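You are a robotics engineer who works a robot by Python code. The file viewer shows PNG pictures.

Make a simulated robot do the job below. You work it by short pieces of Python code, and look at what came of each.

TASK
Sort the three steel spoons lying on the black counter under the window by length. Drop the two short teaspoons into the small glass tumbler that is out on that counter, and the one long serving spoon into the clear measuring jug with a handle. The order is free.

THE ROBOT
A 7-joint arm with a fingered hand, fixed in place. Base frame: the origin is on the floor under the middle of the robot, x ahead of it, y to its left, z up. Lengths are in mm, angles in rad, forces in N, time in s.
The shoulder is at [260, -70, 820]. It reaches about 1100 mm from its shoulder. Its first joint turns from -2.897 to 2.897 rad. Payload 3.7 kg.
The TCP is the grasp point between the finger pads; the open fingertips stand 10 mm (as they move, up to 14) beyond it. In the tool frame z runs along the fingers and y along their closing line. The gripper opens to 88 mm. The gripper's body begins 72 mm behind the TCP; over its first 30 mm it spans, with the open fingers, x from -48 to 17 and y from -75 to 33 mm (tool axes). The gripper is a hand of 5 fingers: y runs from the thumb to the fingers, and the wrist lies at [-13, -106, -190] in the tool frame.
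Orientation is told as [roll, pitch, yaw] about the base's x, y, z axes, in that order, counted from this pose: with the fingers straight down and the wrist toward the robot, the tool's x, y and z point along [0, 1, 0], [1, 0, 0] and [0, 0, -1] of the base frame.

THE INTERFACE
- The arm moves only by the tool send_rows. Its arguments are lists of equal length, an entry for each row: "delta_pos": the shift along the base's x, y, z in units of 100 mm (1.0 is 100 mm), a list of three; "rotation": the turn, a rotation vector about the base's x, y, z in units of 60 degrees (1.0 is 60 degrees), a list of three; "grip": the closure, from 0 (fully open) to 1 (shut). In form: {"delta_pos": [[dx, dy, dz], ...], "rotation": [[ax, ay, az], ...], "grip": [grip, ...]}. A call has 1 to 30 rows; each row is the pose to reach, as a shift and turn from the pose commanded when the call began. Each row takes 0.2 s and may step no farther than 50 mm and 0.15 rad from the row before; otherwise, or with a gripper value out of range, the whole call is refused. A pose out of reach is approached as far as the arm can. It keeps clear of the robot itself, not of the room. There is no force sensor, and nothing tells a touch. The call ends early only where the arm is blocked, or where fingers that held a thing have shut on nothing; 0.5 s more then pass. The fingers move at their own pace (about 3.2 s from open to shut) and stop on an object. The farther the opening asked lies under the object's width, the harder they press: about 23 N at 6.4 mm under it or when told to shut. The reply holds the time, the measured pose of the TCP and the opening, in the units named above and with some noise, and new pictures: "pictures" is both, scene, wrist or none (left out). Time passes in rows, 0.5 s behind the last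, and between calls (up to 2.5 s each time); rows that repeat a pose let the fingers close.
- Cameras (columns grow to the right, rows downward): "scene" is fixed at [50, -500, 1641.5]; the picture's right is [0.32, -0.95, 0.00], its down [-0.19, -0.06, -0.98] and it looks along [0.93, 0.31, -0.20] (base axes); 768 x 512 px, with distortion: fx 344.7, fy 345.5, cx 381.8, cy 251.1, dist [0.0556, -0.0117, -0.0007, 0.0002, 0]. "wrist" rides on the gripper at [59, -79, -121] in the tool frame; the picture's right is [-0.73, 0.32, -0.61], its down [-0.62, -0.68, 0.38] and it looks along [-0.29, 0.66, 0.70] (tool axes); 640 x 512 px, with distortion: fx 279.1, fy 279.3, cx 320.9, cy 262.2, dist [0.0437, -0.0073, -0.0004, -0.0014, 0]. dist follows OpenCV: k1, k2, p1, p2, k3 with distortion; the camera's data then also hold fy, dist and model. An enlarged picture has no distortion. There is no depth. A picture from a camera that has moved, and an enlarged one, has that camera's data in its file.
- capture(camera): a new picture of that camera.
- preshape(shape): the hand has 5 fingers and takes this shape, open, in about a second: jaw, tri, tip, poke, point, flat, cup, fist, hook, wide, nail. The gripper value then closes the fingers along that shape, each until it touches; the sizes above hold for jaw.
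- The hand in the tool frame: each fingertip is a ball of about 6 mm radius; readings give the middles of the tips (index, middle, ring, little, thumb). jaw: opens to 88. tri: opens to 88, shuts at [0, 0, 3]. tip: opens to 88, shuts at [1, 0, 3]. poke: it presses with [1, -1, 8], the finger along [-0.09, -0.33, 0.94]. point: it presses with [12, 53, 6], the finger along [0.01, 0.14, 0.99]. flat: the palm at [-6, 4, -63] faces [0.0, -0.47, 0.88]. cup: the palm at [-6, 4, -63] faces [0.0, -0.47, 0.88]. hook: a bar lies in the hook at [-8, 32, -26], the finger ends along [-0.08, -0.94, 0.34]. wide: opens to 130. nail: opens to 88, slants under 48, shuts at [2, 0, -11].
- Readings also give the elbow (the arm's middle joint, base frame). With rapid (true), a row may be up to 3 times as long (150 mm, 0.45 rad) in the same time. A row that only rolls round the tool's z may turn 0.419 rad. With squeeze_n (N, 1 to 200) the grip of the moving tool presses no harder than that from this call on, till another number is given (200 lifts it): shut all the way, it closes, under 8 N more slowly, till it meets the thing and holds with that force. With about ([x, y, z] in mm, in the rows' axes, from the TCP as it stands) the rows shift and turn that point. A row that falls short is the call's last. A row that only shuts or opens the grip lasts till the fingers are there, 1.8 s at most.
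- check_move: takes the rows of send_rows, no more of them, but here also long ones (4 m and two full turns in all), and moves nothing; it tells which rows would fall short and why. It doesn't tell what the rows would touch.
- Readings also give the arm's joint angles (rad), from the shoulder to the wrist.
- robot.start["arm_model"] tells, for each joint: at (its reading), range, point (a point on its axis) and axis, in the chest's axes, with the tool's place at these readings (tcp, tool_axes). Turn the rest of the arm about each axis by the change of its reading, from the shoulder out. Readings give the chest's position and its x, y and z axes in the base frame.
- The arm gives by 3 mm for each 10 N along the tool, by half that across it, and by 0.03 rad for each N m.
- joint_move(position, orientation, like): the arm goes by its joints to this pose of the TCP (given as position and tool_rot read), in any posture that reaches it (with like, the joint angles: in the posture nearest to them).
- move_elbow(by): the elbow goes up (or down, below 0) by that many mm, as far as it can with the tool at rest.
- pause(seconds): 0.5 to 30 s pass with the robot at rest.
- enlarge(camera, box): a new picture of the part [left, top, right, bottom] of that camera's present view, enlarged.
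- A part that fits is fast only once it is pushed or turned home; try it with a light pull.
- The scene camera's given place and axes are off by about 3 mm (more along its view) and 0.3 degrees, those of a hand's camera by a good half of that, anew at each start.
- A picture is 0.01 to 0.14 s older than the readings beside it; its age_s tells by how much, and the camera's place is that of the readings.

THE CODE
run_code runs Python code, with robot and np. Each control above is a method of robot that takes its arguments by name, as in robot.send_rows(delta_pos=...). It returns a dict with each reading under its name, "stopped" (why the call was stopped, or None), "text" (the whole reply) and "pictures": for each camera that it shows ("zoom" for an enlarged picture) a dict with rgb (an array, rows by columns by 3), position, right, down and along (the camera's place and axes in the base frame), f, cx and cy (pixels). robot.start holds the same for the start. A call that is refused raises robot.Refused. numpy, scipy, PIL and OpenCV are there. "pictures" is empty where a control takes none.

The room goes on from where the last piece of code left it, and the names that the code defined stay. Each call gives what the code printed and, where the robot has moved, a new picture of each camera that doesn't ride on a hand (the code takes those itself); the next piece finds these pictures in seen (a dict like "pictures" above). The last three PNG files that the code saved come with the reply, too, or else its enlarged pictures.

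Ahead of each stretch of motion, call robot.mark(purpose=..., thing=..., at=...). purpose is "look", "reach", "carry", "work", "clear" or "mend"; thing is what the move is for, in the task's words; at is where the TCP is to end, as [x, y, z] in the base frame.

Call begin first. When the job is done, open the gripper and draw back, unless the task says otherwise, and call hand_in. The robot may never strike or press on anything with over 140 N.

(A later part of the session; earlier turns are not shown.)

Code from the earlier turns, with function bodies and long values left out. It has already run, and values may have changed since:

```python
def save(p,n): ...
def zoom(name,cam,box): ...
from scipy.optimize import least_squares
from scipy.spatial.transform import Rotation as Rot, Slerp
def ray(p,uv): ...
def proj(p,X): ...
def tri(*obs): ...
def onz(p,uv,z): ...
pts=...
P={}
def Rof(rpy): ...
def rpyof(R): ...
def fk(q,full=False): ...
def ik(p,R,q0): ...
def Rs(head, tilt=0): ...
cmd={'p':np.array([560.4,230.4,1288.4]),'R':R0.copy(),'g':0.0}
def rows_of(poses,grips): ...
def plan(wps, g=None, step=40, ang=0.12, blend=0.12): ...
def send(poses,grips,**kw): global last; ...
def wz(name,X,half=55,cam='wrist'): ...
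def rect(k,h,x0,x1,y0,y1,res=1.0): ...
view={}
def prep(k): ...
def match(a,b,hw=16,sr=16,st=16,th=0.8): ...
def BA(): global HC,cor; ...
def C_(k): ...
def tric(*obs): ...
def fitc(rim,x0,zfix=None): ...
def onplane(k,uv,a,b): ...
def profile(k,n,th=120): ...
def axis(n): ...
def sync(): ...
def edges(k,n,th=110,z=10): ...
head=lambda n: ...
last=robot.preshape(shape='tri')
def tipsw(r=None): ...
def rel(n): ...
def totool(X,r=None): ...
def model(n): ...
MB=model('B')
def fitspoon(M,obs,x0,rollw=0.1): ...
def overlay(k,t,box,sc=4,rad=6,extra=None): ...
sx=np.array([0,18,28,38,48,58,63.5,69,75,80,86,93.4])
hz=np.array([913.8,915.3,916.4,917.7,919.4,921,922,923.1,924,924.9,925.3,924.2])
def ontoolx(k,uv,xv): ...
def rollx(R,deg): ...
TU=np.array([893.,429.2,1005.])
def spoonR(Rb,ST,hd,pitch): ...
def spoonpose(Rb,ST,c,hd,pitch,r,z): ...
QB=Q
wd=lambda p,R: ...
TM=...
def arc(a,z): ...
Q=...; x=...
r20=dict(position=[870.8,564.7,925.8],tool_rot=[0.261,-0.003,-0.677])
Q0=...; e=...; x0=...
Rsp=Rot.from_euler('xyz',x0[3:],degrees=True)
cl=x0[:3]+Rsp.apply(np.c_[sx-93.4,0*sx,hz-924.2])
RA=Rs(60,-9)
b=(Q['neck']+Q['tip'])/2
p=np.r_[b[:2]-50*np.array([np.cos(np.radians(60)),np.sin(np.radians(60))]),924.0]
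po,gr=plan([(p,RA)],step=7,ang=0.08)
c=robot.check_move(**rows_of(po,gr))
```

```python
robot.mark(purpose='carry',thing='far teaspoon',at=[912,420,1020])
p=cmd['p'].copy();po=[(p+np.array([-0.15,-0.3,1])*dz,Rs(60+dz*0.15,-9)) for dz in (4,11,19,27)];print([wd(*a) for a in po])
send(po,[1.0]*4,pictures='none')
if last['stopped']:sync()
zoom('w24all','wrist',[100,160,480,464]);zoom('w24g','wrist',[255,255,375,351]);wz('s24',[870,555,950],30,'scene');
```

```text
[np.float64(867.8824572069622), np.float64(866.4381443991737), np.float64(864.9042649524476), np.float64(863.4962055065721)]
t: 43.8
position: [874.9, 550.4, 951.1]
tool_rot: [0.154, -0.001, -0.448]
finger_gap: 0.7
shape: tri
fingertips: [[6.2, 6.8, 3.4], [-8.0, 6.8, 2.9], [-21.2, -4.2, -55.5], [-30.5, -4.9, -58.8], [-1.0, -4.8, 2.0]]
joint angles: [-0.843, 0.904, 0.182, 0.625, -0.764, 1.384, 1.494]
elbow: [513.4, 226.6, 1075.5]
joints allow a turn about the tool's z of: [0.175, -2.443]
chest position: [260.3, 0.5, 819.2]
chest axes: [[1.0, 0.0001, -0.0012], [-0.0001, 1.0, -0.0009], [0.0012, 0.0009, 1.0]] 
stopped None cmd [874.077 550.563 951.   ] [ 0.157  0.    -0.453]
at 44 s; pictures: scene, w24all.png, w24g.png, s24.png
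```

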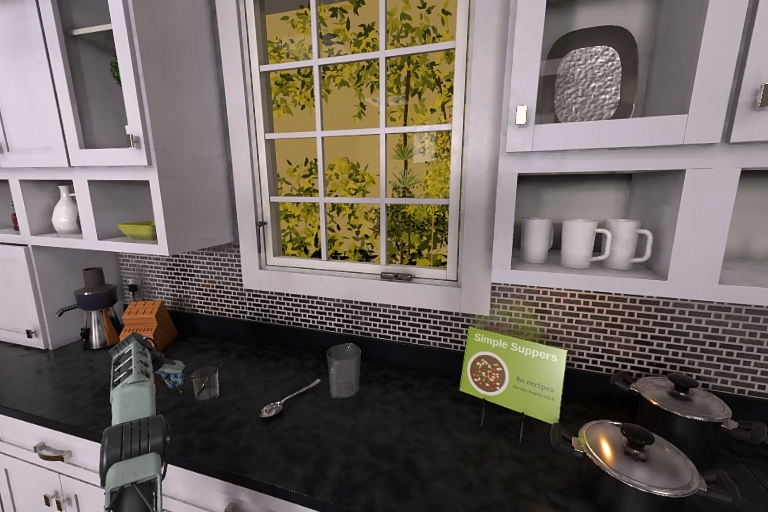

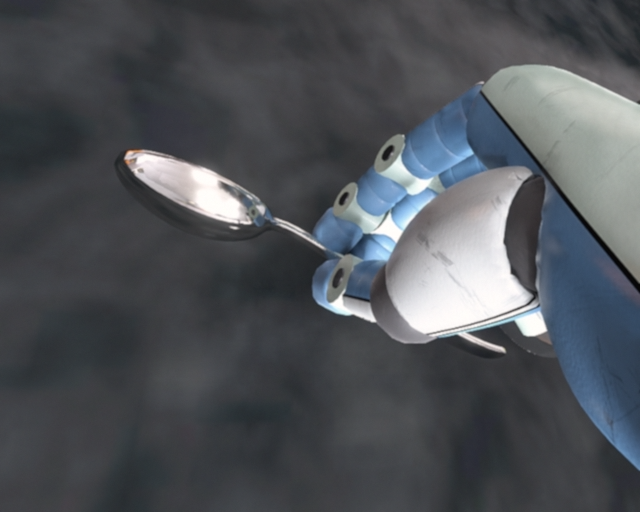

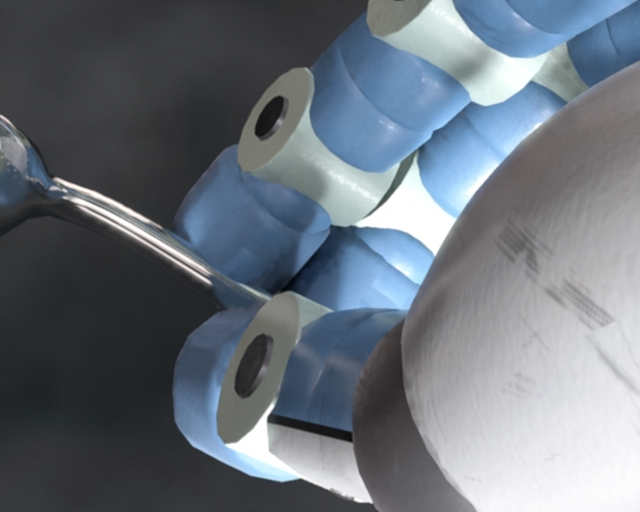

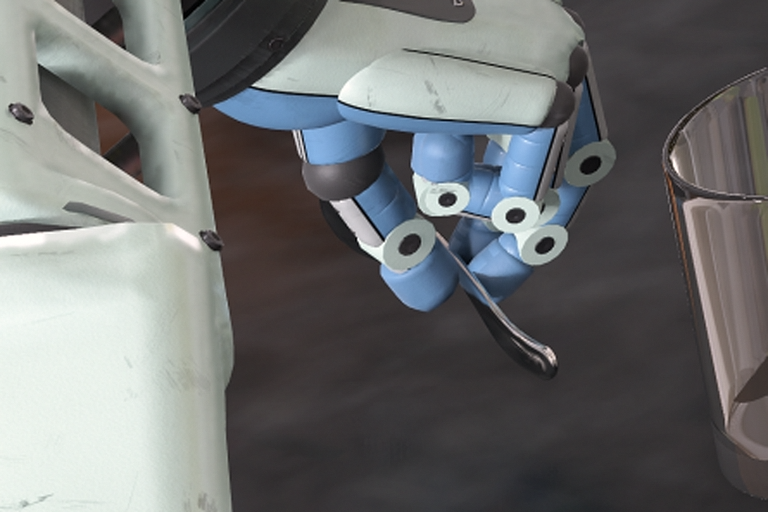

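```python
x,Q,e=fitspoon(MB,[('tip','w24all',(120,157)),('neck','w24all',(270,222)),('end','w24all',(503,353)),('end','s24',(552,366))],np.r_[885,575,950,60,5,65],0.03);print(x,Q,e)
Rsp=Rot.from_euler('xyz',x[3:],degrees=True);cl=x[:3]+Rsp.apply(np.c_[sx-93.4,0*sx,hz-924.2]);print(np.c_[sx,totool(cl)].round(1))
ST={k:totool(v) for k,v in Q.items()};print(ST)
HS=np.array([[0,-6,3,9],[0,-19,-12,9],[0,-38,-38,12],[0,-45,-80,15],[7,6,3,7.5],[8,19,-8,7],[10,37,-22,8],[12,25,-62,10],[-7.5,6,3,7.5],[-8,19,-8,7],[-8,35,-24,8],[-25,14,-31,7],[-25,-2,-35,7],[-38,9,-33,7],[-36,-7,-42,7],[59,-79,-121,25],[-13,-70,-140,45],[-13,-106,-190,55]],float)
HO=HS.copy();HO[[0,1,2],1]-=[14,12,6];HO[[4,5,6,8,9,10],1]+=[13,10,5,13,10,5]
def clear(p,R,c,rad,H=HS,other=None):
    X=p+H[:,:3]@R.T;r=np.linalg.norm(X[:,:2]-c[:2],axis=1);d=np.hypot(r-rad,np.maximum(X[:,2]-c[2],0))-H[:,3]
    o=[] if other is None else [(np.linalg.norm(X[:,None]-other[None],axis=2)-H[:,3:]-4).min()]
    return np.round([d.min()]+o,1)
oB=np.linspace(QB['end'],QB['neck'],20)
Rb=rollx(Rs(64,-9),0)
for HD in (130,150,170):
    seq=[spoonpose(Rb,ST,TU,HD,*a) for a in [(35,14,1028),(46,17,1000),(56,19,977),(62,19,958)]]
    q=np.array([-0.7,0.7,0.2,0.9,-1,1.2,0.7]);print(HD)
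    for p,R in seq:
        q,e=ik(p,R,q);print(p.round(),q.round(2),round(e,1),wd(p,R).round(),clear(p,R,TU,40,HS,oB),clear(p,R,TU,40,HO,oB))
```

```text
[887.542 572.132 945.921  88.706  -0.331  73.211] {'end': array([850.609, 485.71 , 945.146]), 'neck': array([887.542, 572.132, 945.921]), 'tip': array([898.762, 617.061, 946.138])} 0.8908368598849847
[[  0.  -68.9   6.1  -4.7]
 [ 18.  -51.1   4.8  -2. ]
 [ 28.  -41.2   4.4  -0.6]
 [ 38.  -31.2   4.1   0.9]
 [ 48.  -21.1   4.2   2.3]
 [ 58.  -11.1   4.3   3.8]
 [ 63.5  -5.6   4.4   4.6]
 [ 69.   -0.    4.7   5.4]
 [ 75.    6.    4.6   6.3]
 [ 80.   11.    4.7   7. ]
 [ 86.   16.9   4.2   7.9]
 [ 93.4  24.    2.    9. ]]
{'end': array([-68.928,   6.122,  -4.668]), 'neck': array([23.972,  1.976,  8.964]), 'tip': array([68.825, -7.373, 15.697])}
130
[ 920.  398. 1073.] [-0.52  0.59  0.4   0.99 -0.83  1.02  0.25] 0.0 815.0 [55.2 28.2] [55.5 26. ]
[ 912.  408. 1055.] [-0.61  0.58  0.32  1.08 -1.02  1.01  0.34] 0.0 799.0 [38.2 20.3] [37.2 18.3]
[ 904.  417. 1039.] [-0.7   0.59  0.25  1.15 -1.19  1.02  0.42] 0.0 785.0 [28.8 17.9] [24.2 17. ]
[ 899.  422. 1023.] [-0.75  0.6   0.2   1.2  -1.3   1.03  0.48] 0.0 774.0 [18.3 11.9] [14.  12.4]
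150
[ 929.  409. 1073.] [-0.34  0.6   0.64  1.02 -0.73  0.87 -0.11] 0.0 809.0 [55.2 34.9] [55.5 27. ]
[ 918.  416. 1055.] [-0.42  0.54  0.52  1.19 -0.95  0.75  0.05] 0.0 777.0 [38.2 25.2] [37.2 16.1]
[ 907.  422. 1039.] [-0.51  0.5   0.41  1.31 -1.2   0.69  0.25] 0.0 749.0 [28.8 19.7] [24.2 12.3]
[ 901.  425. 1023.] [-0.57  0.5   0.35  1.39 -1.39  0.68  0.4 ] 0.0 731.0 [18.3 12.5] [14.   6.6]
170
[ 933.  423. 1073.] [-0.17  0.71  0.96  0.98 -0.67  0.87 -0.51] 0.0 817.0 [55.2 45.1] [55.5 34.9]
[ 921.  425. 1055.] [-0.17  0.6   0.85  1.21 -0.81  0.63 -0.38] 0.0 772.0 [38.2 30.7] [37.2 21.3]
[ 909.  427. 1039.] [-0.26  0.5   0.67  1.38 -1.05  0.43 -0.14] 0.0 732.0 [28.8 23.8] [24.2 12.5]
[ 902.  428. 1023.] [-0.36  0.46  0.52  1.48 -1.36  0.34  0.16] 0.0 707.0 [18.3 14.7] [14.   4.1]
at 44 s; pictures: none, as the robot has not moved
```

```python
HD=130
seq=[spoonpose(Rb,ST,TU,HD,*a) for a in [(35,14,1026),(46,17,1000),(56,19,977),(62,19,957)]]
robot.mark(purpose='carry',thing='far teaspoon',at=seq[-1][0].tolist())
po,gr=plan([([866,515,1022],spoonR(Rb,ST,92,9)),([888,455,1066],spoonR(Rb,ST,113,24)),seq[0]],step=24,ang=0.11,blend=0.25)
for p,R in po:
    t=p+R@ST['tip'];e=p+R@ST['end'];print(p.round(),wd(p,R).round(),'tip',np.linalg.norm(t[:2]-TU[:2]).round(),t[2].round(),'end',np.linalg.norm(e[:2]-TU[:2]).round(),e[2].round(),clear(p,R,TU,40,HS,oB))
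c=robot.check_move(**rows_of(po,gr));print(c['text'])
if c['text'].startswith('every row'):
    send(po,gr,pictures='none')
    if last['stopped']:sync()
    zoom('w25all','wrist',[100,160,480,464]);zoom('w25w','wrist',[0,0,640,512]);wz('s25',[900,420,1010],40,'scene');
```

```text
[873. 548. 957.] 863.0 tip 186.0 951.0 end 68.0 951.0 [34.5 67.6]
[872. 542. 969.] 861.0 tip 181.0 961.0 end 60.0 965.0 [28.7 66.7]
[870. 533. 986.] 859.0 tip 174.0 975.0 end 50.0 985.0 [22.6 70.2]
[ 868.  525. 1003.] 858.0 tip 166.0 989.0 end 40.0 1005.0 [28.5 77. ]
[ 868.  515. 1018.] 857.0 tip 157.0 1001.0 end 30.0 1023.0 [34.1 79.8]
[ 870.  503. 1030.] 856.0 tip 145.0 1010.0 end 17.0 1039.0 [29.1 78.9]
[ 875.  490. 1040.] 854.0 tip 130.0 1017.0 end 9.0 1053.0 [29.1 75.5]
[ 880.  476. 1050.] 851.0 tip 114.0 1023.0 end 19.0 1067.0 [34.2 71.9]
[ 886.  462. 1060.] 848.0 tip 97.0 1028.0 end 33.0 1081.0 [42.9 67.7]
[ 893.  447. 1066.] 843.0 tip 79.0 1030.0 end 49.0 1090.0 [50.2 60.4]
[ 901.  431. 1068.] 834.0 tip 58.0 1029.0 end 66.0 1096.0 [55.8 49.4]
[ 910.  415. 1070.] 824.0 tip 36.0 1028.0 end 83.0 1101.0 [54.9 36.3]
[ 917.  404. 1071.] 817.0 tip 21.0 1027.0 end 95.0 1105.0 [53.3 28.8]
[ 920.  398. 1071.] 814.0 tip 14.0 1026.0 end 101.0 1106.0 [53.2 26.4]
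every row is in reach
fingertips at the last pose, as now bent (base frame): [[923.0, 407.0, 1066.0], [930.0, 396.0, 1072.0], [910.0, 399.0, 1129.0], [913.0, 392.0, 1137.0], [917.0, 394.0, 1069.0]]
t: 47.0
position: [919.8, 398.8, 1070.9]
tool_rot: [-0.459, -0.054, 0.618]
finger_gap: 2.3
shape: tri
fingertips: [[8.9, 6.9, 2.8], [-6.2, 6.3, 1.5], [-21.2, -4.2, -55.5], [-30.5, -4.9, -58.8], [-0.2, -5.1, 1.8]]
joint angles: [-0.536, 0.579, 0.361, 0.991, -0.801, 1.014, 0.241]
elbow: [499.1, 90.5, 1187.7]
joints allow a turn about the tool's z of: [1.396, -0.873]
chest position: [260.3, 0.2, 819.2]
chest axes: [[1.0, 0.0001, -0.0012], [-0.0001, 1.0, -0.0005], [0.0012, 0.0005, 1.0]] 
stopped None cmd [ 919.664  398.271 1071.064] [-0.462 -0.056  0.619]
at 47 s; pictures: scene, w25all.png, w25w.png, s25.png
```

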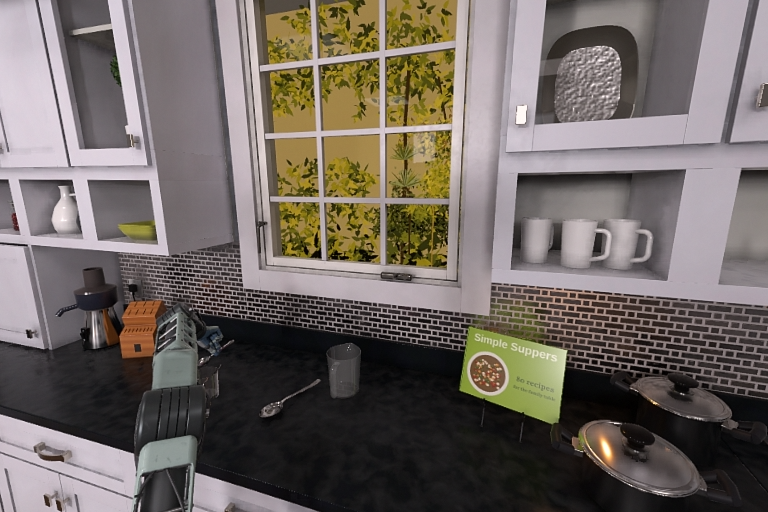

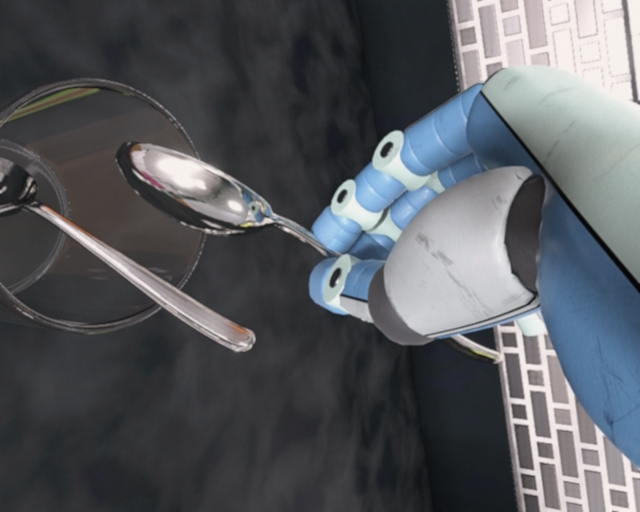

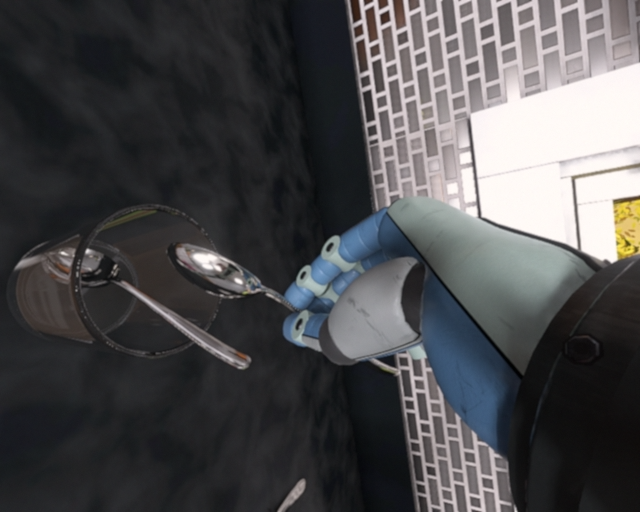

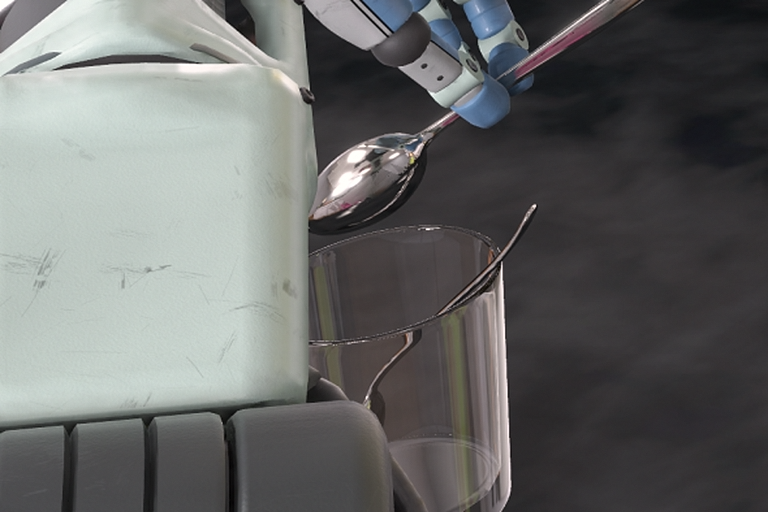

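```python
x,Q,e=fitspoon(MB,[('tip','w25all',(122,150)),('neck','w25all',(272,217)),('end','w25all',(498,360)),('neck','s25',(425,137)),('tip','s25',(305,222))],np.r_[905,415,1050,60,35,135],0.03);print(x,Q,e)
ST={k:totool(v) for k,v in Q.items()};print(ST)
seq=[spoonpose(cmd['R'],ST,TU,HD,*a) for a in [(46,17,1000),(56,19,977),(62,18,958)]]
for p,R in seq:print(p,clear(p,R,TU,40,HS,oB),clear(p,R,TU,40,HO,oB))
if e<2.5:
    po,gr=plan(seq,step=13,ang=0.09);send(po,gr,pictures='none')
    if last['stopped']:sync()
    zoom('w26all','wrist',[20,100,480,468]);wz('s26',[900,420,990],40,'scene');
```

```text
[ 909.778  416.807 1053.419  100.284   30.798  133.595] {'end': array([ 957.041,  352.331, 1102.84 ]), 'neck': array([ 909.778,  416.807, 1053.419]), 'tip': array([ 880.645,  444.212, 1030.08 ])} 1.208512838990602
{'end': array([-67.347,   5.148,  -2.087]), 'neck': array([26.151,  1.318,  6.683]), 'tip': array([71.445, -7.796,  9.821])}
[ 913.527  406.394 1054.668] [37.2 18.9] [37.  16.2]
[ 905.674  415.753 1039.114] [27.3 16.6] [23.7 15.1]
[ 902.012  420.117 1023.688] [17.5 10.2] [13.   9.9]
t: 49.9
position: [902.6, 420.7, 1023.4]
tool_rot: [-0.991, -0.088, 0.664]
finger_gap: 2.4
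shape: tri
fingertips: [[8.9, 6.9, 2.8], [-6.2, 6.3, 1.5], [-21.2, -4.2, -55.5], [-30.5, -4.9, -58.8], [1.1, -4.4, 2.1]]
joint angles: [-0.775, 0.592, 0.155, 1.216, -1.339, 1.023, 0.487]
elbow: [466.2, 142.3, 1181.8]
joints allow a turn about the tool's z of: [1.92, -1.396]
chest position: [260.2, 0.4, 819.3]
chest axes: [[1.0, 0.0, -0.0012], [0.0, 1.0, -0.0007], [0.0012, 0.0007, 1.0]] 
stopped None cmd [ 902.012  420.117 1023.688] [-0.995 -0.086  0.663]
at 50 s; pictures: scene, w26all.png, s26.png
```

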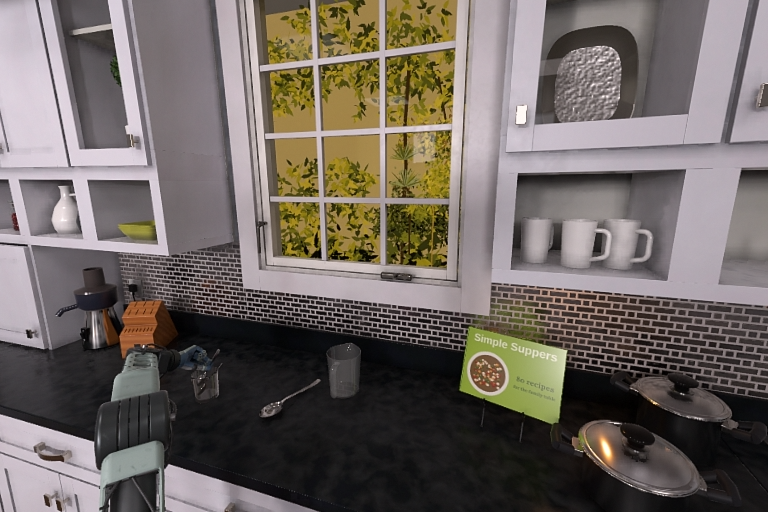

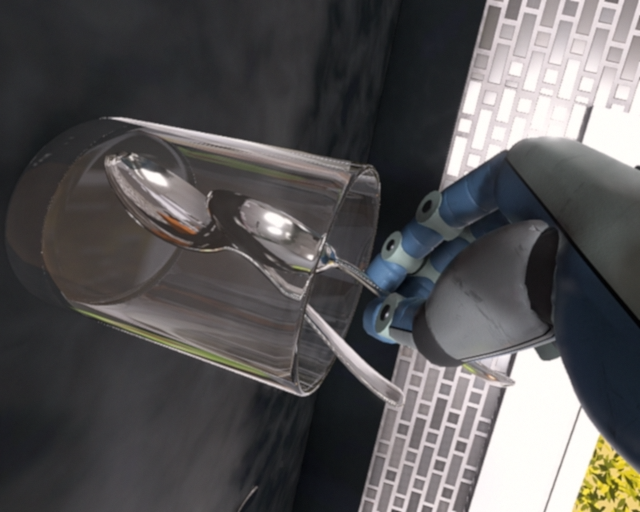

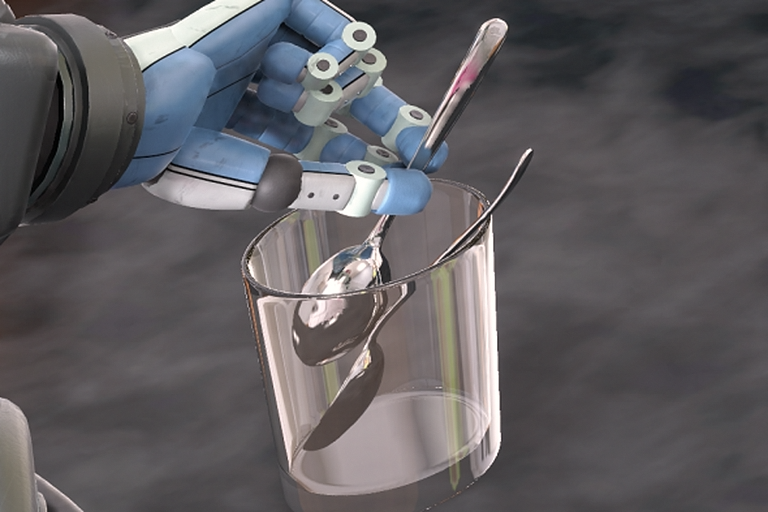

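```python
robot.mark(purpose='clear',thing='far teaspoon',at=cmd['p'].tolist())
send([(cmd['p'],cmd['R'])],[0.7],pictures='none')
if last['stopped']:sync()
zoom('w27all','wrist',[20,100,480,468]);wz('s27',[900,420,990],40,'scene');zoom('s27c','scene',[250,370,330,424]);
```

```text
t: 51.5
position: [902.6, 420.6, 1023.4]
tool_rot: [-0.993, -0.088, 0.664]
finger_gap: 26.3
shape: tri
fingertips: [[7.7, 19.2, 4.0], [-8.7, 18.7, 4.7], [-20.8, -5.5, -46.9], [-29.7, -7.3, -53.2], [-0.2, -20.0, 1.5]]
joint angles: [-0.777, 0.592, 0.155, 1.216, -1.339, 1.023, 0.487]
elbow: [466.2, 142.3, 1181.8]
joints allow a turn about the tool's z of: [1.92, -1.396]
chest position: [260.2, 0.3, 819.3]
chest axes: [[1.0, 0.0, -0.0012], [0.0, 1.0, -0.0007], [0.0012, 0.0007, 1.0]] 
stopped None cmd [ 902.012  420.117 1023.688] [-0.995 -0.086  0.663]
at 51 s; pictures: scene, w27all.png, s27.png, s27c.png
```

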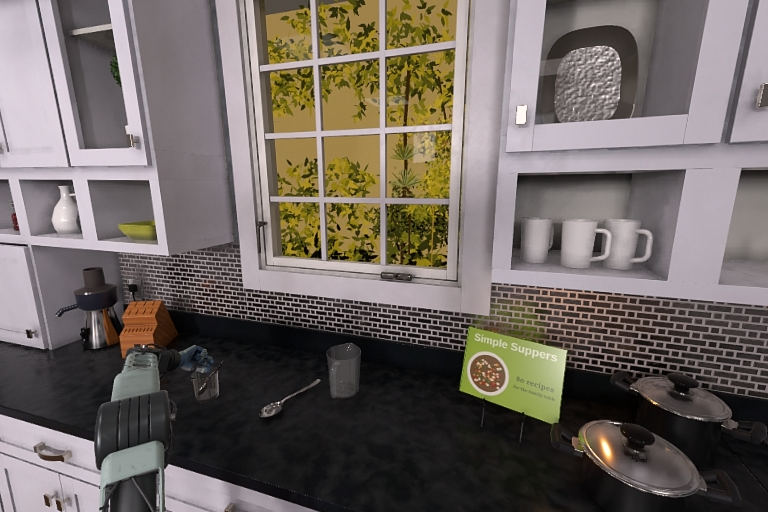

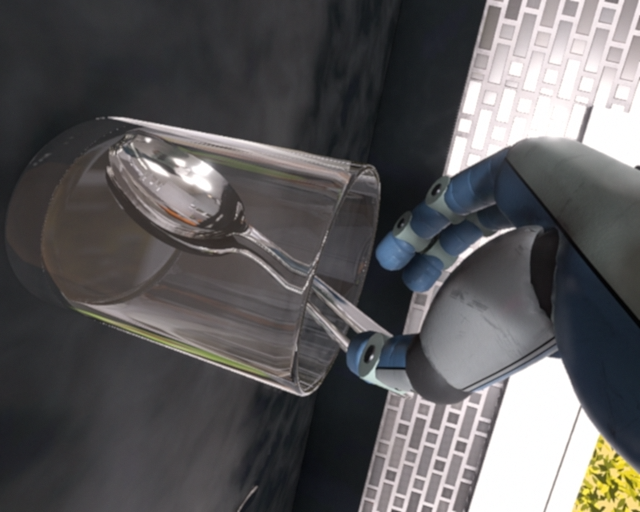

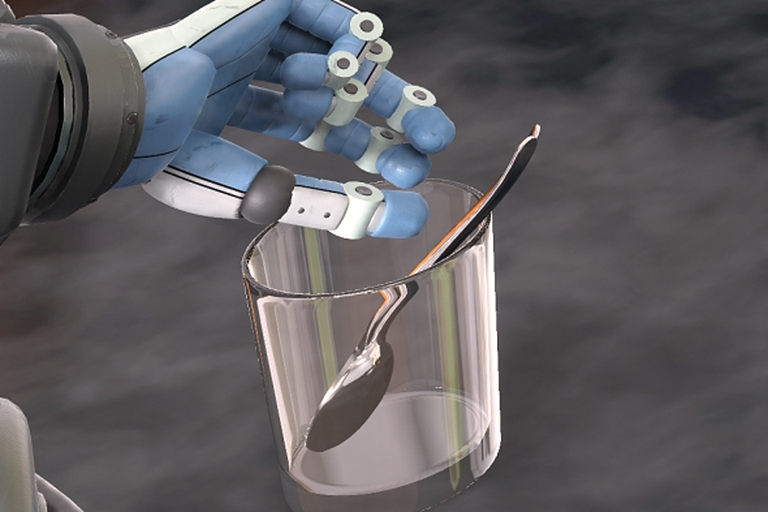

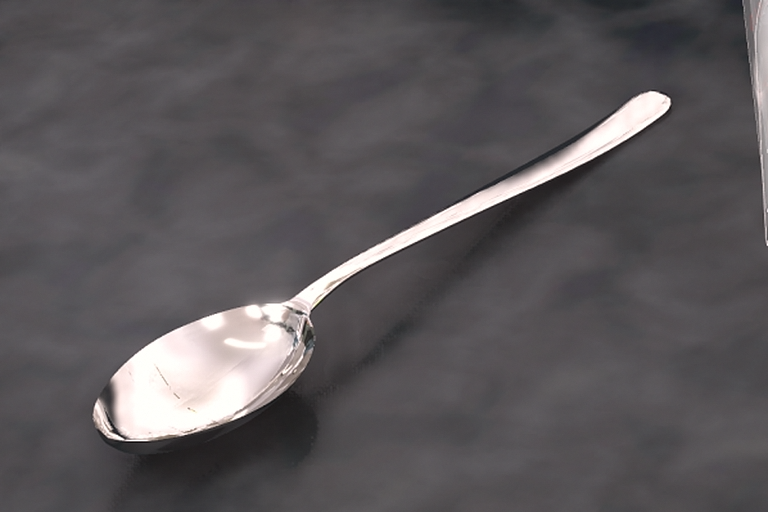

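```python
view['s27c']='S';pts['C_neck']+=(('s27c',(297,306)),('w17j',(180,325)));pts['C_end']+=(('s27c',(666,96)),)
for k in('C_neck','C_end','C_tip'):P[k],e=tric(*pts[k]);print(k,P[k],e)
profile('s27c','C',150)
print([np.round(onplane('w17j',uv,P['C_end'],P['C_neck']),1) for uv in [(219,150),(213,195),(205,245),(196,285),(186,312)]])
hb=tric(('z2',(492,341)),('w2j',(284,475)),('w17j',(306,329)));print('jug handle end',hb);ht=tric(('z2',(490,205)),('w2j',(480,325)),('w17j',(468,355)));print('bend',ht)
print('jug base',fitc({'z2':[(512,348),(545,352),(580,346),(610,329),(623,305)],'w2c':[(363,135),(371,172),(400,222),(440,263),(475,282),(492,272)],'w17j':[(259,170),(257,200),(261,232),(268,250)]},[1080,0,912,50],HC))
JU=np.array([1073.,-10,1058])
gC=P['C_neck']-45*axis('C');RC=Rs(head('C'),-5);pC=gC.copy();pC[2]=950
po,gr=plan([(cmd['p']-30*cmd['R'][:,2]+[0,0,25],Rs(130,50)),([875,330,1072],Rs(143,28)),([940,165,1020],Rs(162,2)),(pC+[0,0,25],RC),(pC,RC)],g=0.7,step=35,ang=0.13)
q=np.array(last['joint angles'])
for p,R in po:
    q,e=ik(p,R,q);print(p.round(),q.round(2),clear(p,R,TU,40,HO,oB+[0,0,6]),clear(p,R,JU,60,HO,np.linspace(hb[0],ht[0],10)))
print(clear(pC-[0,0,19],RC,JU,60,HO,np.linspace(hb[0],ht[0],10)));print(robot.check_move(**rows_of(po,gr))['text'])
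```

```text
C_neck [919.309 147.466 931.046] [0.161 0.124 0.52  0.704 0.669]
C_end [1105.557  106.325  910.536] [0.718 0.689 0.6   0.645]
C_tip [834.415 164.302 937.438] [0.05 0.05]
s27c C s,z,width
 [[  7.4  27.2  48.9  73.5 101.1 126.3 151.2 174.  193.2]
 [912.3 911.3 911.9 915.1 921.2 925.4 929.5 931.9 930.7]
 [ 15.2  16.   12.1   9.3  11.1   9.6   8.5   8.1  15. ]]
[array([ 97.6, 921.3]), array([125. , 926.3]), array([152. , 930.5]), array([171.6, 932.3]), array([184.1, 931.7])]
jug handle end (array([977.856, -14.761, 947.312]), array([0.292, 0.493, 0.654]))
bend (array([ 979.706,  -15.24 , 1041.037]), array([0.964, 1.076, 1.883]))
jug base (array([1072.863,  -13.775,  909.271,   49.202]), np.float64(1.8087807025441565))
[ 898.  424. 1033.] [-0.77  0.6   0.18  1.18 -1.29  1.04  0.43] [21.3 16.4] [391.6 422.9]
[ 891.  428. 1050.] [-0.74  0.59  0.23  1.13 -1.2   1.05  0.33] [36.7 33.2] [397.9 428.3]
[ 884.  418. 1064.] [-0.67  0.55  0.29  1.13 -1.08  1.02  0.23] [48.4 41.9] [390.9 419.8]
[ 881.  391. 1068.] [-0.57  0.48  0.35  1.21 -0.95  0.93  0.15] [51.3 30.4] [367.5 394. ]
[ 878.  361. 1070.] [-0.43  0.42  0.42  1.28 -0.79  0.84  0.04] [52.  25.1] [341.5 365.2]
[ 879.  331. 1069.] [-0.29  0.38  0.51  1.33 -0.61  0.78 -0.12] [63.1 34. ] [314.2 335.3]
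[ 887.  301. 1063.] [-0.13  0.38  0.61  1.35 -0.44  0.76 -0.29] [77.3 41.5] [283.5 303. ]
[ 898.  271. 1053.] [ 0.01  0.41  0.7   1.35 -0.3   0.78 -0.46] [90.8 56.7] [247.1 267.3]
[ 910.  241. 1044.] [ 0.13  0.45  0.78  1.33 -0.18  0.83 -0.61] [111.8  81.5] [210.9 228.5]
[ 922.  211. 1035.] [ 0.22  0.51  0.85  1.29 -0.1   0.9  -0.73] [137.4 110.2] [175.2 186. ]
[ 934.  183. 1024.] [ 0.29  0.57  0.9   1.24 -0.05  0.99 -0.83] [164.2 139.7] [135.6 144.9]
[ 946.  160. 1007.] [ 0.32  0.65  0.92  1.19 -0.02  1.08 -0.9 ] [186.5 165.1] [ 94.4 105.4]
[957. 145. 981.] [ 0.32  0.72  0.93  1.15 -0.01  1.15 -0.95] [202.3 184.9] [55.6 70.4]
[963. 138. 961.] [ 0.32  0.76  0.93  1.13 -0.01  1.17 -0.97] [210.8 197.4] [31.7 49.6]
[963. 138. 950.] [ 0.33  0.77  0.93  1.16 -0.01  1.15 -0.98] [210.8 200.5] [26.4 43.5]
[20.6 30.8]
every row is in reach
fingertips at the last pose, as now bent (base frame): [[959.0, 158.0, 947.0], [975.0, 155.0, 945.0], [986.0, 127.0, 995.0], [995.0, 124.0, 1000.0], [959.0, 118.0, 948.0]]
at 51 s; pictures: scene
```

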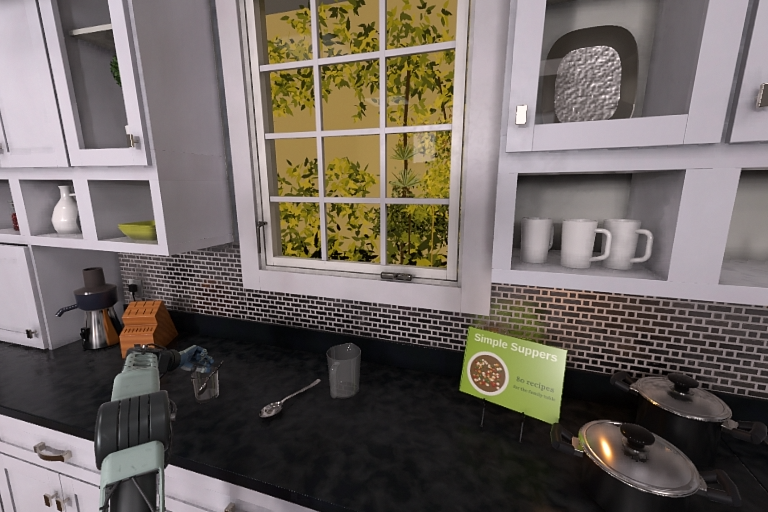

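```python
gC=P['C_neck']-41*axis('C');RC=Rs(head('C'),-3);pC=gC.copy();pC[2]=952
robot.mark(purpose='reach',thing='serving spoon',at=[float(pC[0]),float(pC[1]),932])
po,gr=plan([(cmd['p']-30*cmd['R'][:,2]+[0,0,25],Rs(130,50)),([875,330,1074],Rs(143,28)),([938,165,1020],Rs(162,3)),(pC+[0,0,25],RC),(pC,RC)],g=0.74,step=35,ang=0.13)
send(po,gr,pictures='none')
if last['stopped']:sync()
rel('C');zoom('w28all','wrist',[0,0,640,512]);zoom('w28g','wrist',[180,200,420,392]);wz('s28',[980,70,1020],75,'scene');
```

```text
t: 55.5
position: [958.0, 138.7, 953.5]
tool_rot: [0.059, 0.002, 1.355]
finger_gap: 22.5
shape: tri
fingertips: [[8.2, 17.0, 3.7], [-8.4, 17.6, 4.3], [-20.1, -6.0, -46.1], [-29.4, -7.3, -52.2], [-0.2, -17.7, 1.8]]
joint angles: [0.325, 0.717, 0.881, 1.196, 0.038, 1.117, -1.021]
elbow: [579.4, -143.0, 1156.2]
joints allow a turn about the tool's z of: [3.142, -1.047]
chest position: [260.2, -1.1, 819.2]
chest axes: [[1.0, 0.0, -0.0014], [0.0, 1.0, 0.0003], [0.0014, -0.0003, 1.0]] 
stopped None cmd [959.344 138.622 952.   ] [0.052 0.    1.353]
tips: along (from neck), across (to fingers), z
 [[-31.2  16.8 950.3]
 [-47.8  17.4 948.7]
 [-39.8 -17.9 951.7]]
at 56 s; pictures: scene, w28all.png, w28g.png, s28.png
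```

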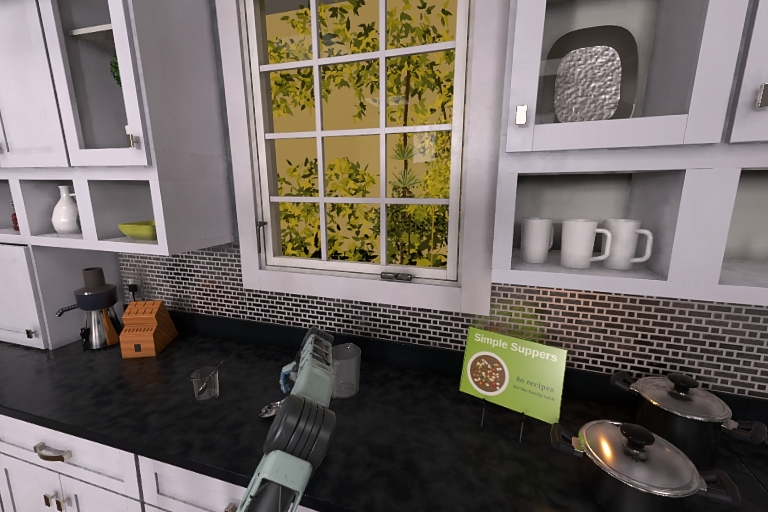

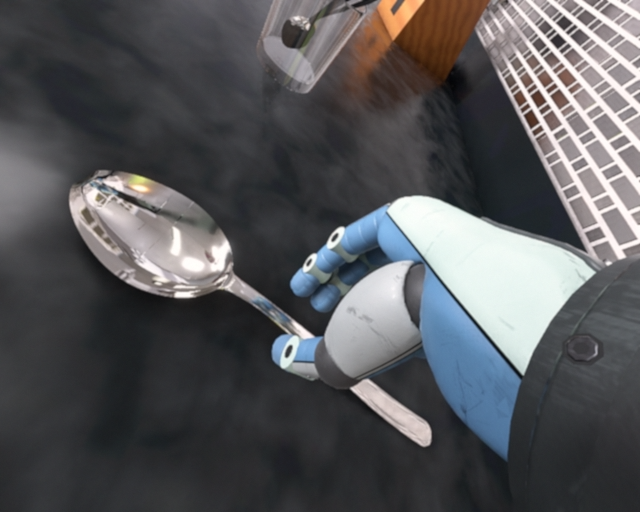

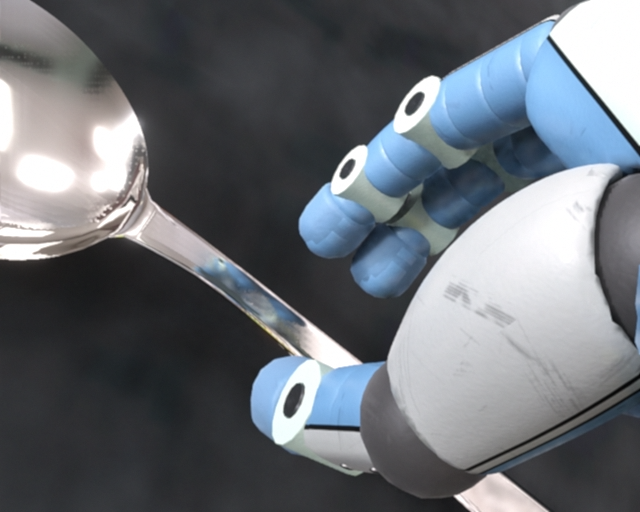

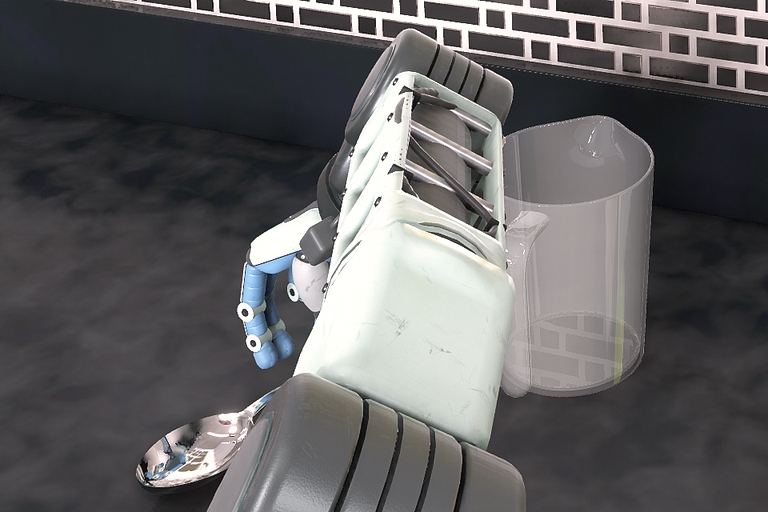

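```python
for k in('w28all','w28g'):view[k]='W28'
view['w17j']='W17'
for a,b in [('z1','w28all'),('z2','w28all'),('wc','w28all'),('w2all','w28all')]:
    m=match(a,b,th=0.75);print(len(m));TM+=m[::max(1,len(m)//20)]
pts['C_neck']+=(('w28g',(137,218)),);pts['C_end']+=(('w28all',(429,442)),)
BA()
for k in('C_neck','C_end','C_tip','B_neck','A_neck'):P[k],e=tric(*pts[k]);print(k,P[k],e)
print(head('C'));rel('C');profile('s27c','C',150)
print([np.round(onplane('w17j',uv,P['C_end'],P['C_neck']),1) for uv in [(219,150),(213,195),(205,245),(196,285),(186,312)]])
print([np.round(onplane('w28g',uv,P['C_end'],P['C_neck']),1) for uv in [(180,243),(220,272),(260,304),(300,336),(325,355)]])
print(proj(C_('w28g'),tipsw()))
q=np.array(last['joint angles']);ps=fk(q,True)[2];ax=Rot.from_matrix(fk(q+np.eye(7)[5]*0.01)[1]@fk(q)[1].T).as_rotvec()/0.01;print(ps[5],ax,proj(C_('s28'),np.array([ps[5]+45*ax,ps[5]-45*ax])))
```

```text
96
43
12
124
counter 912.4494163122163 +- 1.0427349633934055 rms 0.7276687921472741 mount [ 1.262  0.948  3.281 -3.116  0.487  0.585]
S [-1.535 -0.038 -0.415  0.057 -3.445  3.511]
W0 [-0.363 -0.608  0.068  0.236  1.142 -0.073]
W17 [ 0.082  0.04  -0.021 -0.115  0.174 -0.119]
W18 [-0.295  0.392 -0.496  0.227 -1.361  0.569]
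W2 [ 0.041  0.333  0.407 -0.592 -0.337 -0.241]
W28 [-0.666  0.654  0.714 -0.642 -1.104  0.182]
W3 [ 1.066  0.321 -0.452 -0.057  1.543 -0.427]
W5 [ 0.276 -1.028 -0.059  0.165  0.065  0.255]
C_neck [918.479 148.695 931.558] [0.221 0.021 0.54  0.648 0.374 0.35 ]
C_end [1104.885  107.097  910.938] [1.363 0.213 0.774 1.022 2.478]
C_tip [833.556 165.48  938.07 ] [0.05 0.05]
B_neck [721.268 347.242 924.542] [0.217 0.289 0.232 0.391]
A_neck [881.643 595.485 924.963] [0.361 0.622 0.62 ]
167.42020571555358
tips: along (from neck), across (to fingers), z
 [[-32.3  15.8 950.3]
 [-48.8  16.5 948.7]
 [-40.9 -18.9 951.7]]
s27c C s,z,width
 [[  8.1  27.9  49.5  74.  101.6 126.7 151.5 174.3 193.5]
 [913.5 912.5 913.  916.1 922.2 926.3 930.3 932.6 931.4]
 [ 15.2  15.9  12.    9.4  11.1   9.6   8.5   8.   14.9]]
[array([ 98.5, 921.4]), array([125.9, 926.4]), array([153. , 930.7]), array([172.5, 932.6]), array([185., 932.])]
[array([180.6, 933.2]), array([170.1, 932.9]), array([158.6, 931.5]), array([146.4, 929.9]), array([138.8, 929.3])]
[[330.854 219.428]
 [385.834 263.412]
 [302.84  379.894]]
[ 956.492   29.888 1144.084] [-0.336  0.773  0.539] [[362.046  73.968]
 [489.012 141.635]]
at 56 s; pictures: none, as the robot has not moved
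```

```python
RC=Rs(head('C'),-5);p=cmd['p']+0.8*RC[:,1];p[2]=931.3
send([(p+[0,0,11],Rs(head('C'),-4)),(p+[0,0,3],RC),(p,RC)],[0.77]*3,pictures='none');rel('C')
if abs(last['position'][2]-932.4)<1.3 and not last['stopped']:
    send([(p,RC)],[1.0],squeeze_n=7,pictures='none');rel('C')
zoom('w29all','wrist',[0,60,560,508]);zoom('w29g','wrist',[245,245,375,349]);wz('s29',[960,130,940],42,'scene');
```

```text
t: 56.4
position: [958.0, 140.3, 932.4]
tool_rot: [0.088, 0.0, 1.354]
finger_gap: 20.0
shape: tri
fingertips: [[6.5, 16.0, 3.1], [-7.0, 15.9, 2.8], [-20.1, -6.0, -46.1], [-31.6, -6.7, -51.6], [-0.4, -17.7, 2.3]]
joint angles: [0.325, 0.74, 0.878, 1.213, 0.047, 1.105, -1.023]
elbow: [585.0, -148.1, 1147.0]
joints allow a turn about the tool's z of: [3.142, -1.047]
chest position: [260.2, -1.1, 819.2]
chest axes: [[1.0, 0.0, -0.0014], [0.0, 1.0, 0.0003], [0.0014, -0.0003, 1.0]] 
stopped None cmd [959.518 139.403 931.3  ] [0.087 0.    1.351]
tips: along (from neck), across (to fingers), z
 [[-33.6  16.4 929.9]
 [-47.1  16.3 929. ]
 [-40.6 -17.3 930.1]]
t: 57.9
position: [959.0, 140.0, 931.6]
tool_rot: [0.088, 0.001, 1.354]
finger_gap: 2.8
shape: tri
fingertips: [[6.3, 2.9, 2.7], [-6.2, 2.8, 0.5], [-20.5, -6.0, -49.6], [-30.1, -6.9, -54.0], [0.0, -4.7, 1.2]]
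joint angles: [0.323, 0.742, 0.878, 1.211, 0.045, 1.103, -1.021]
elbow: [587.7, -145.5, 1147.1]
joints allow a turn about the tool's z of: [3.142, -1.047]
chest position: [260.2, -1.1, 819.2]
chest axes: [[1.0, 0.0, -0.0014], [0.0, 1.0, 0.0003], [0.0014, -0.0003, 1.0]] 
stopped None cmd [959.518 139.403 931.3  ] [0.087 0.    1.351]
tips: along (from neck), across (to fingers), z
 [[-34.9   3.2 929.5]
 [-47.6   3.2 930.6]
 [-41.4  -4.4 930.4]]
at 58 s; pictures: scene, w29all.png, w29g.png, s29.png
```

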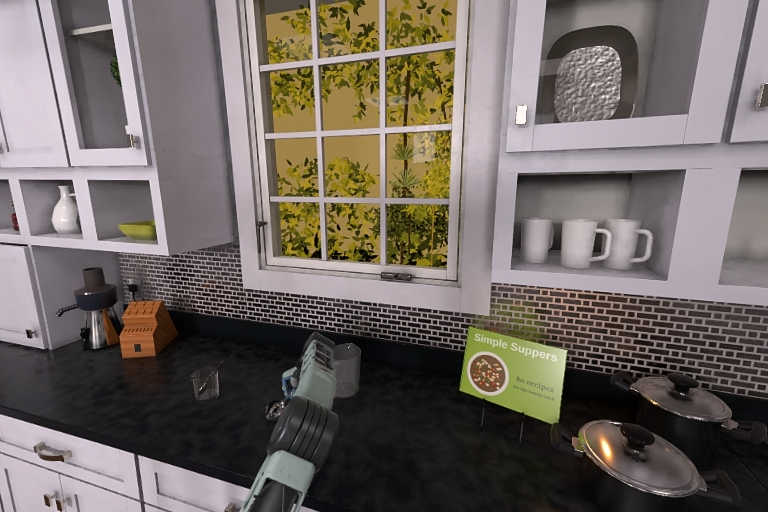

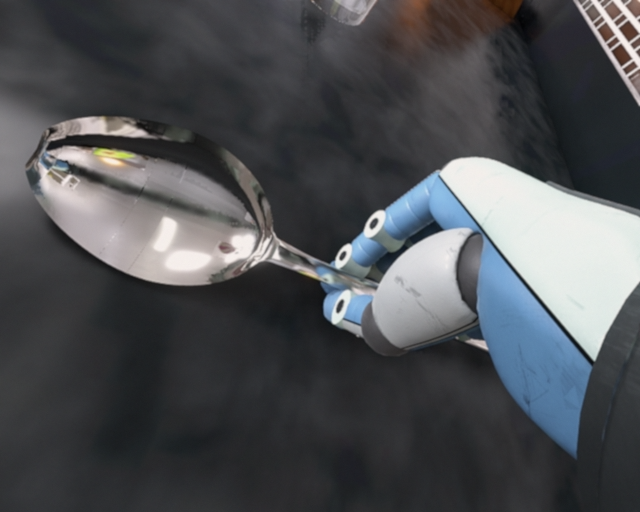

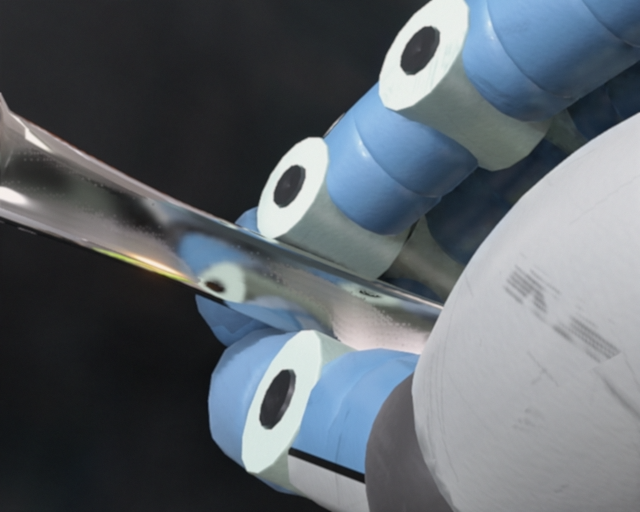

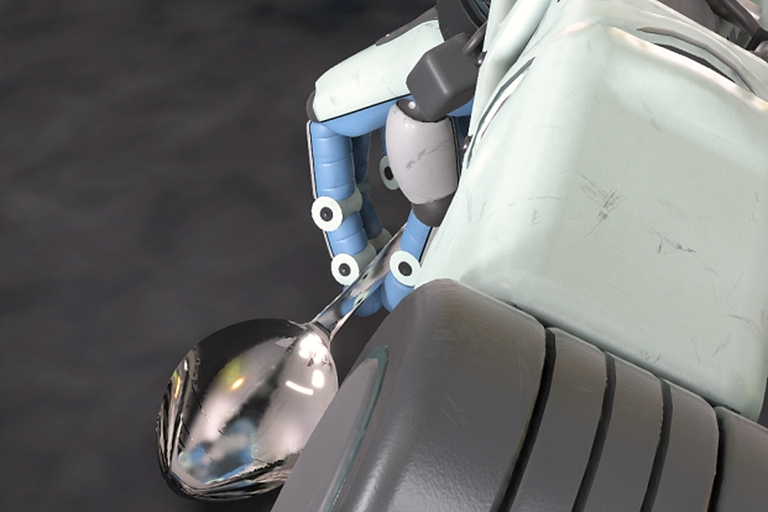

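```python
MC=model('C');print(MC)
MC['mid']=np.array([-92,0,-10.0])
x,Q,e=fitspoon(MC,[('tip','w29all',(36,147)),('neck','w29all',(273,250)),('neck','s29',(320,327)),('tip','s29',(180,487))],np.r_[P['C_neck'],-35,8,175],0.1);print(x,Q,e,{k:totool(v) for k,v in Q.items()})
robot.mark(purpose='carry',thing='serving spoon',at=[1095,-25,1072])
p=cmd['p'].copy();h0=head('C');po=[(p+np.array([-4,2,36])*u,rollx(Rs(h0,-5-4*u),16*min(1,u*1.5))) for u in (0.1,0.26,0.44,0.63,0.82,1.0)]
print([clear(a,b,JU,60,HS,np.linspace(hb[0],ht[0],10)) for a,b in po])
send(po,[1.0]*6,pictures='none')
if last['stopped']:sync()
zoom('w30all','wrist',[0,60,560,508]);zoom('w30g','wrist',[245,245,375,349]);wz('s30',[960,130,960],50,'scene');
```

```text
{'end': array([-190.992,    0.   ,  -20.62 ]), 'neck': array([0., 0., 0.]), 'tip': array([86.539,  0.   ,  6.512])}
[921.74  143.416 934.663 -35.      5.014 178.526] {'end': array([1113.718,  150.308,  934.528]), 'neck': array([921.74 , 143.416, 934.663]), 'tip': array([834.999, 141.912, 932.414]), 'mid': array([1014.221,  146.775,  934.543])} 2.474782483513362 {'end': array([-148.042,   43.344,  -16.045]), 'neck': array([37.248, -4.681,  0.216]), 'tip': array([121.109, -24.807,   9.893]), 'mid': array([-52.008,  18.491,  -7.562])}
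[array([27.7, 42.4]), array([33.9, 56.8]), array([42.1, 70.6]), array([51.8, 85.3]), array([55.8, 90.6]), array([58.5, 93.8])]
t: 59.8
position: [953.7, 141.7, 967.7]
tool_rot: [0.163, 0.274, 1.398]
finger_gap: 0.0
shape: tri
fingertips: [[7.5, 1.3, 3.6], [-8.2, 1.9, 1.7], [-21.4, -3.4, -54.6], [-31.0, -3.8, -59.1], [0.0, -4.7, 1.2]]
joint angles: [0.117, 0.77, 0.744, 0.935, -0.108, 1.471, -0.881]
elbow: [607.6, -81.6, 1134.6]
joints allow a turn about the tool's z of: [2.967, -0.524]
chest position: [260.3, -0.9, 819.2]
chest axes: [[1.0, 0.0001, -0.0014], [-0.0001, 1.0, 0.0001], [0.0014, -0.0001, 1.0]] 
stopped None cmd [955.518 141.403 967.3  ] [0.163 0.276 1.396]
at 60 s; pictures: scene, w30all.png, w30g.png, s30.png
```

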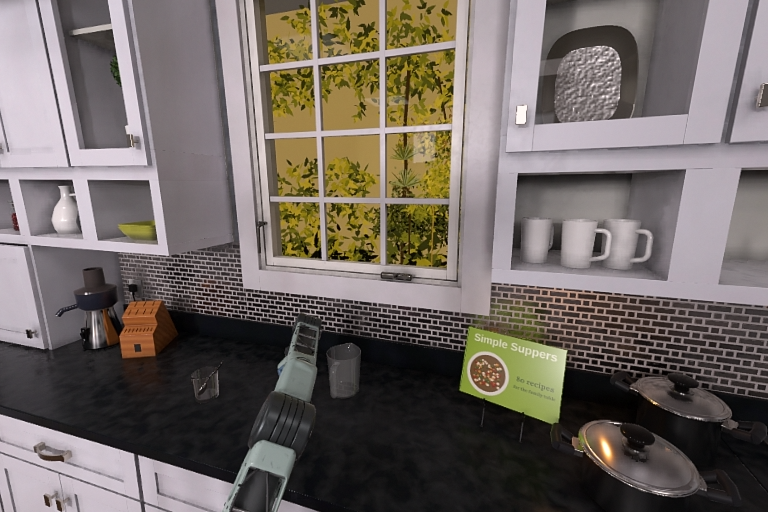

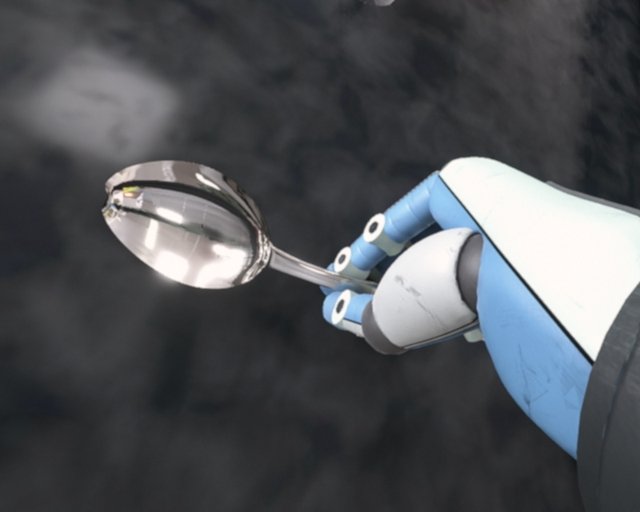

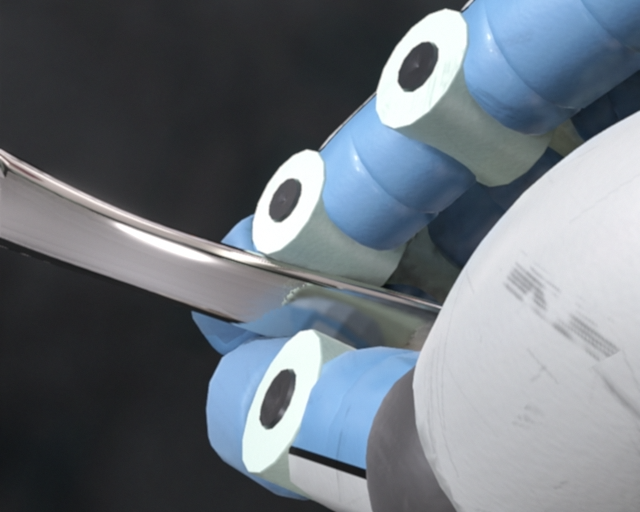

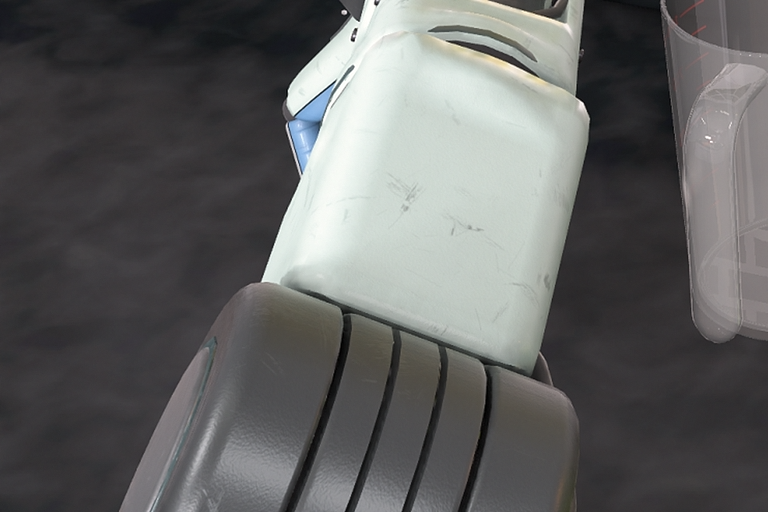

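```python
sC=np.array([0,28,50,74,100,126,140,152,160,172,182,191.]);zC=np.array([912,912.5,913,916.1,921.8,926.3,929,930.5,931.6,932.7,932.8,931.6])
def fitC(obs,x0,cr=(0,0.5,-7.5),rollw=0.1):
    rs=[(k,ray(C_(v),uv)) for k,v,uv in obs];cw=np.array(last['position'])+Rof(last['tool_rot'])@np.array(cr)
    def pose(x):R=Rot.from_euler('xyz',x[3:6],degrees=True);return {k:x[:3]+R.apply(m) for k,m in MC.items()},R
    def f(x):
        Q,R=pose(x);g=x[:3]+R.apply([x[6]-191,0,np.interp(x[6],sC,zC)-931.6])
        return np.r_[np.concatenate([np.cross(Q[k]-o,d) for k,(o,d) in rs]),0.7*(g-cw),rollw*(x[3]-x0[3])]
    r=least_squares(f,np.r_[x0,150]);Q,R=pose(r.x);cl=r.x[:3]+R.apply(np.c_[sC-191,0*sC,zC-931.6])
    print(r.x,np.abs(r.fun).max(),Q,{k:totool(v) for k,v in Q.items()});print(np.c_[sC,totool(cl)][3:8].round(1));return r.x,Q
x,Q=fitC([('tip','w30all',(104,200)),('neck','w30all',(270,256))],np.r_[920,140,955,-30,20,180])
print(proj(C_('s30'),Q['end']))
```

```text
[916.329 145.878 958.52  -30.19   24.313 176.242 148.77 ] 0.1021015712620823 {'end': array([1098.01 ,  144.335, 1020.912]), 'neck': array([916.329, 145.878, 958.52 ]), 'tip': array([835.108, 147.931, 928.02 ]), 'mid': array([1003.871,  145.167,  988.521])} {'end': array([-130.313,   11.987,  -80.862]), 'neck': array([35.499,  0.26 , 15.428]), 'tip': array([109.51 ,  -2.984,  60.631]), 'mid': array([-44.399,   5.958, -30.917])}
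[[ 74.  -67.2   9.5 -42. ]
 [100.  -43.5   5.8 -30.5]
 [126.  -20.3   3.  -18.3]
 [140.   -7.6   1.3 -11.9]
 [152.    2.9   0.4  -6. ]]
[[529.408 -12.691]]
at 60 s; pictures: none, as the robot has not moved
```

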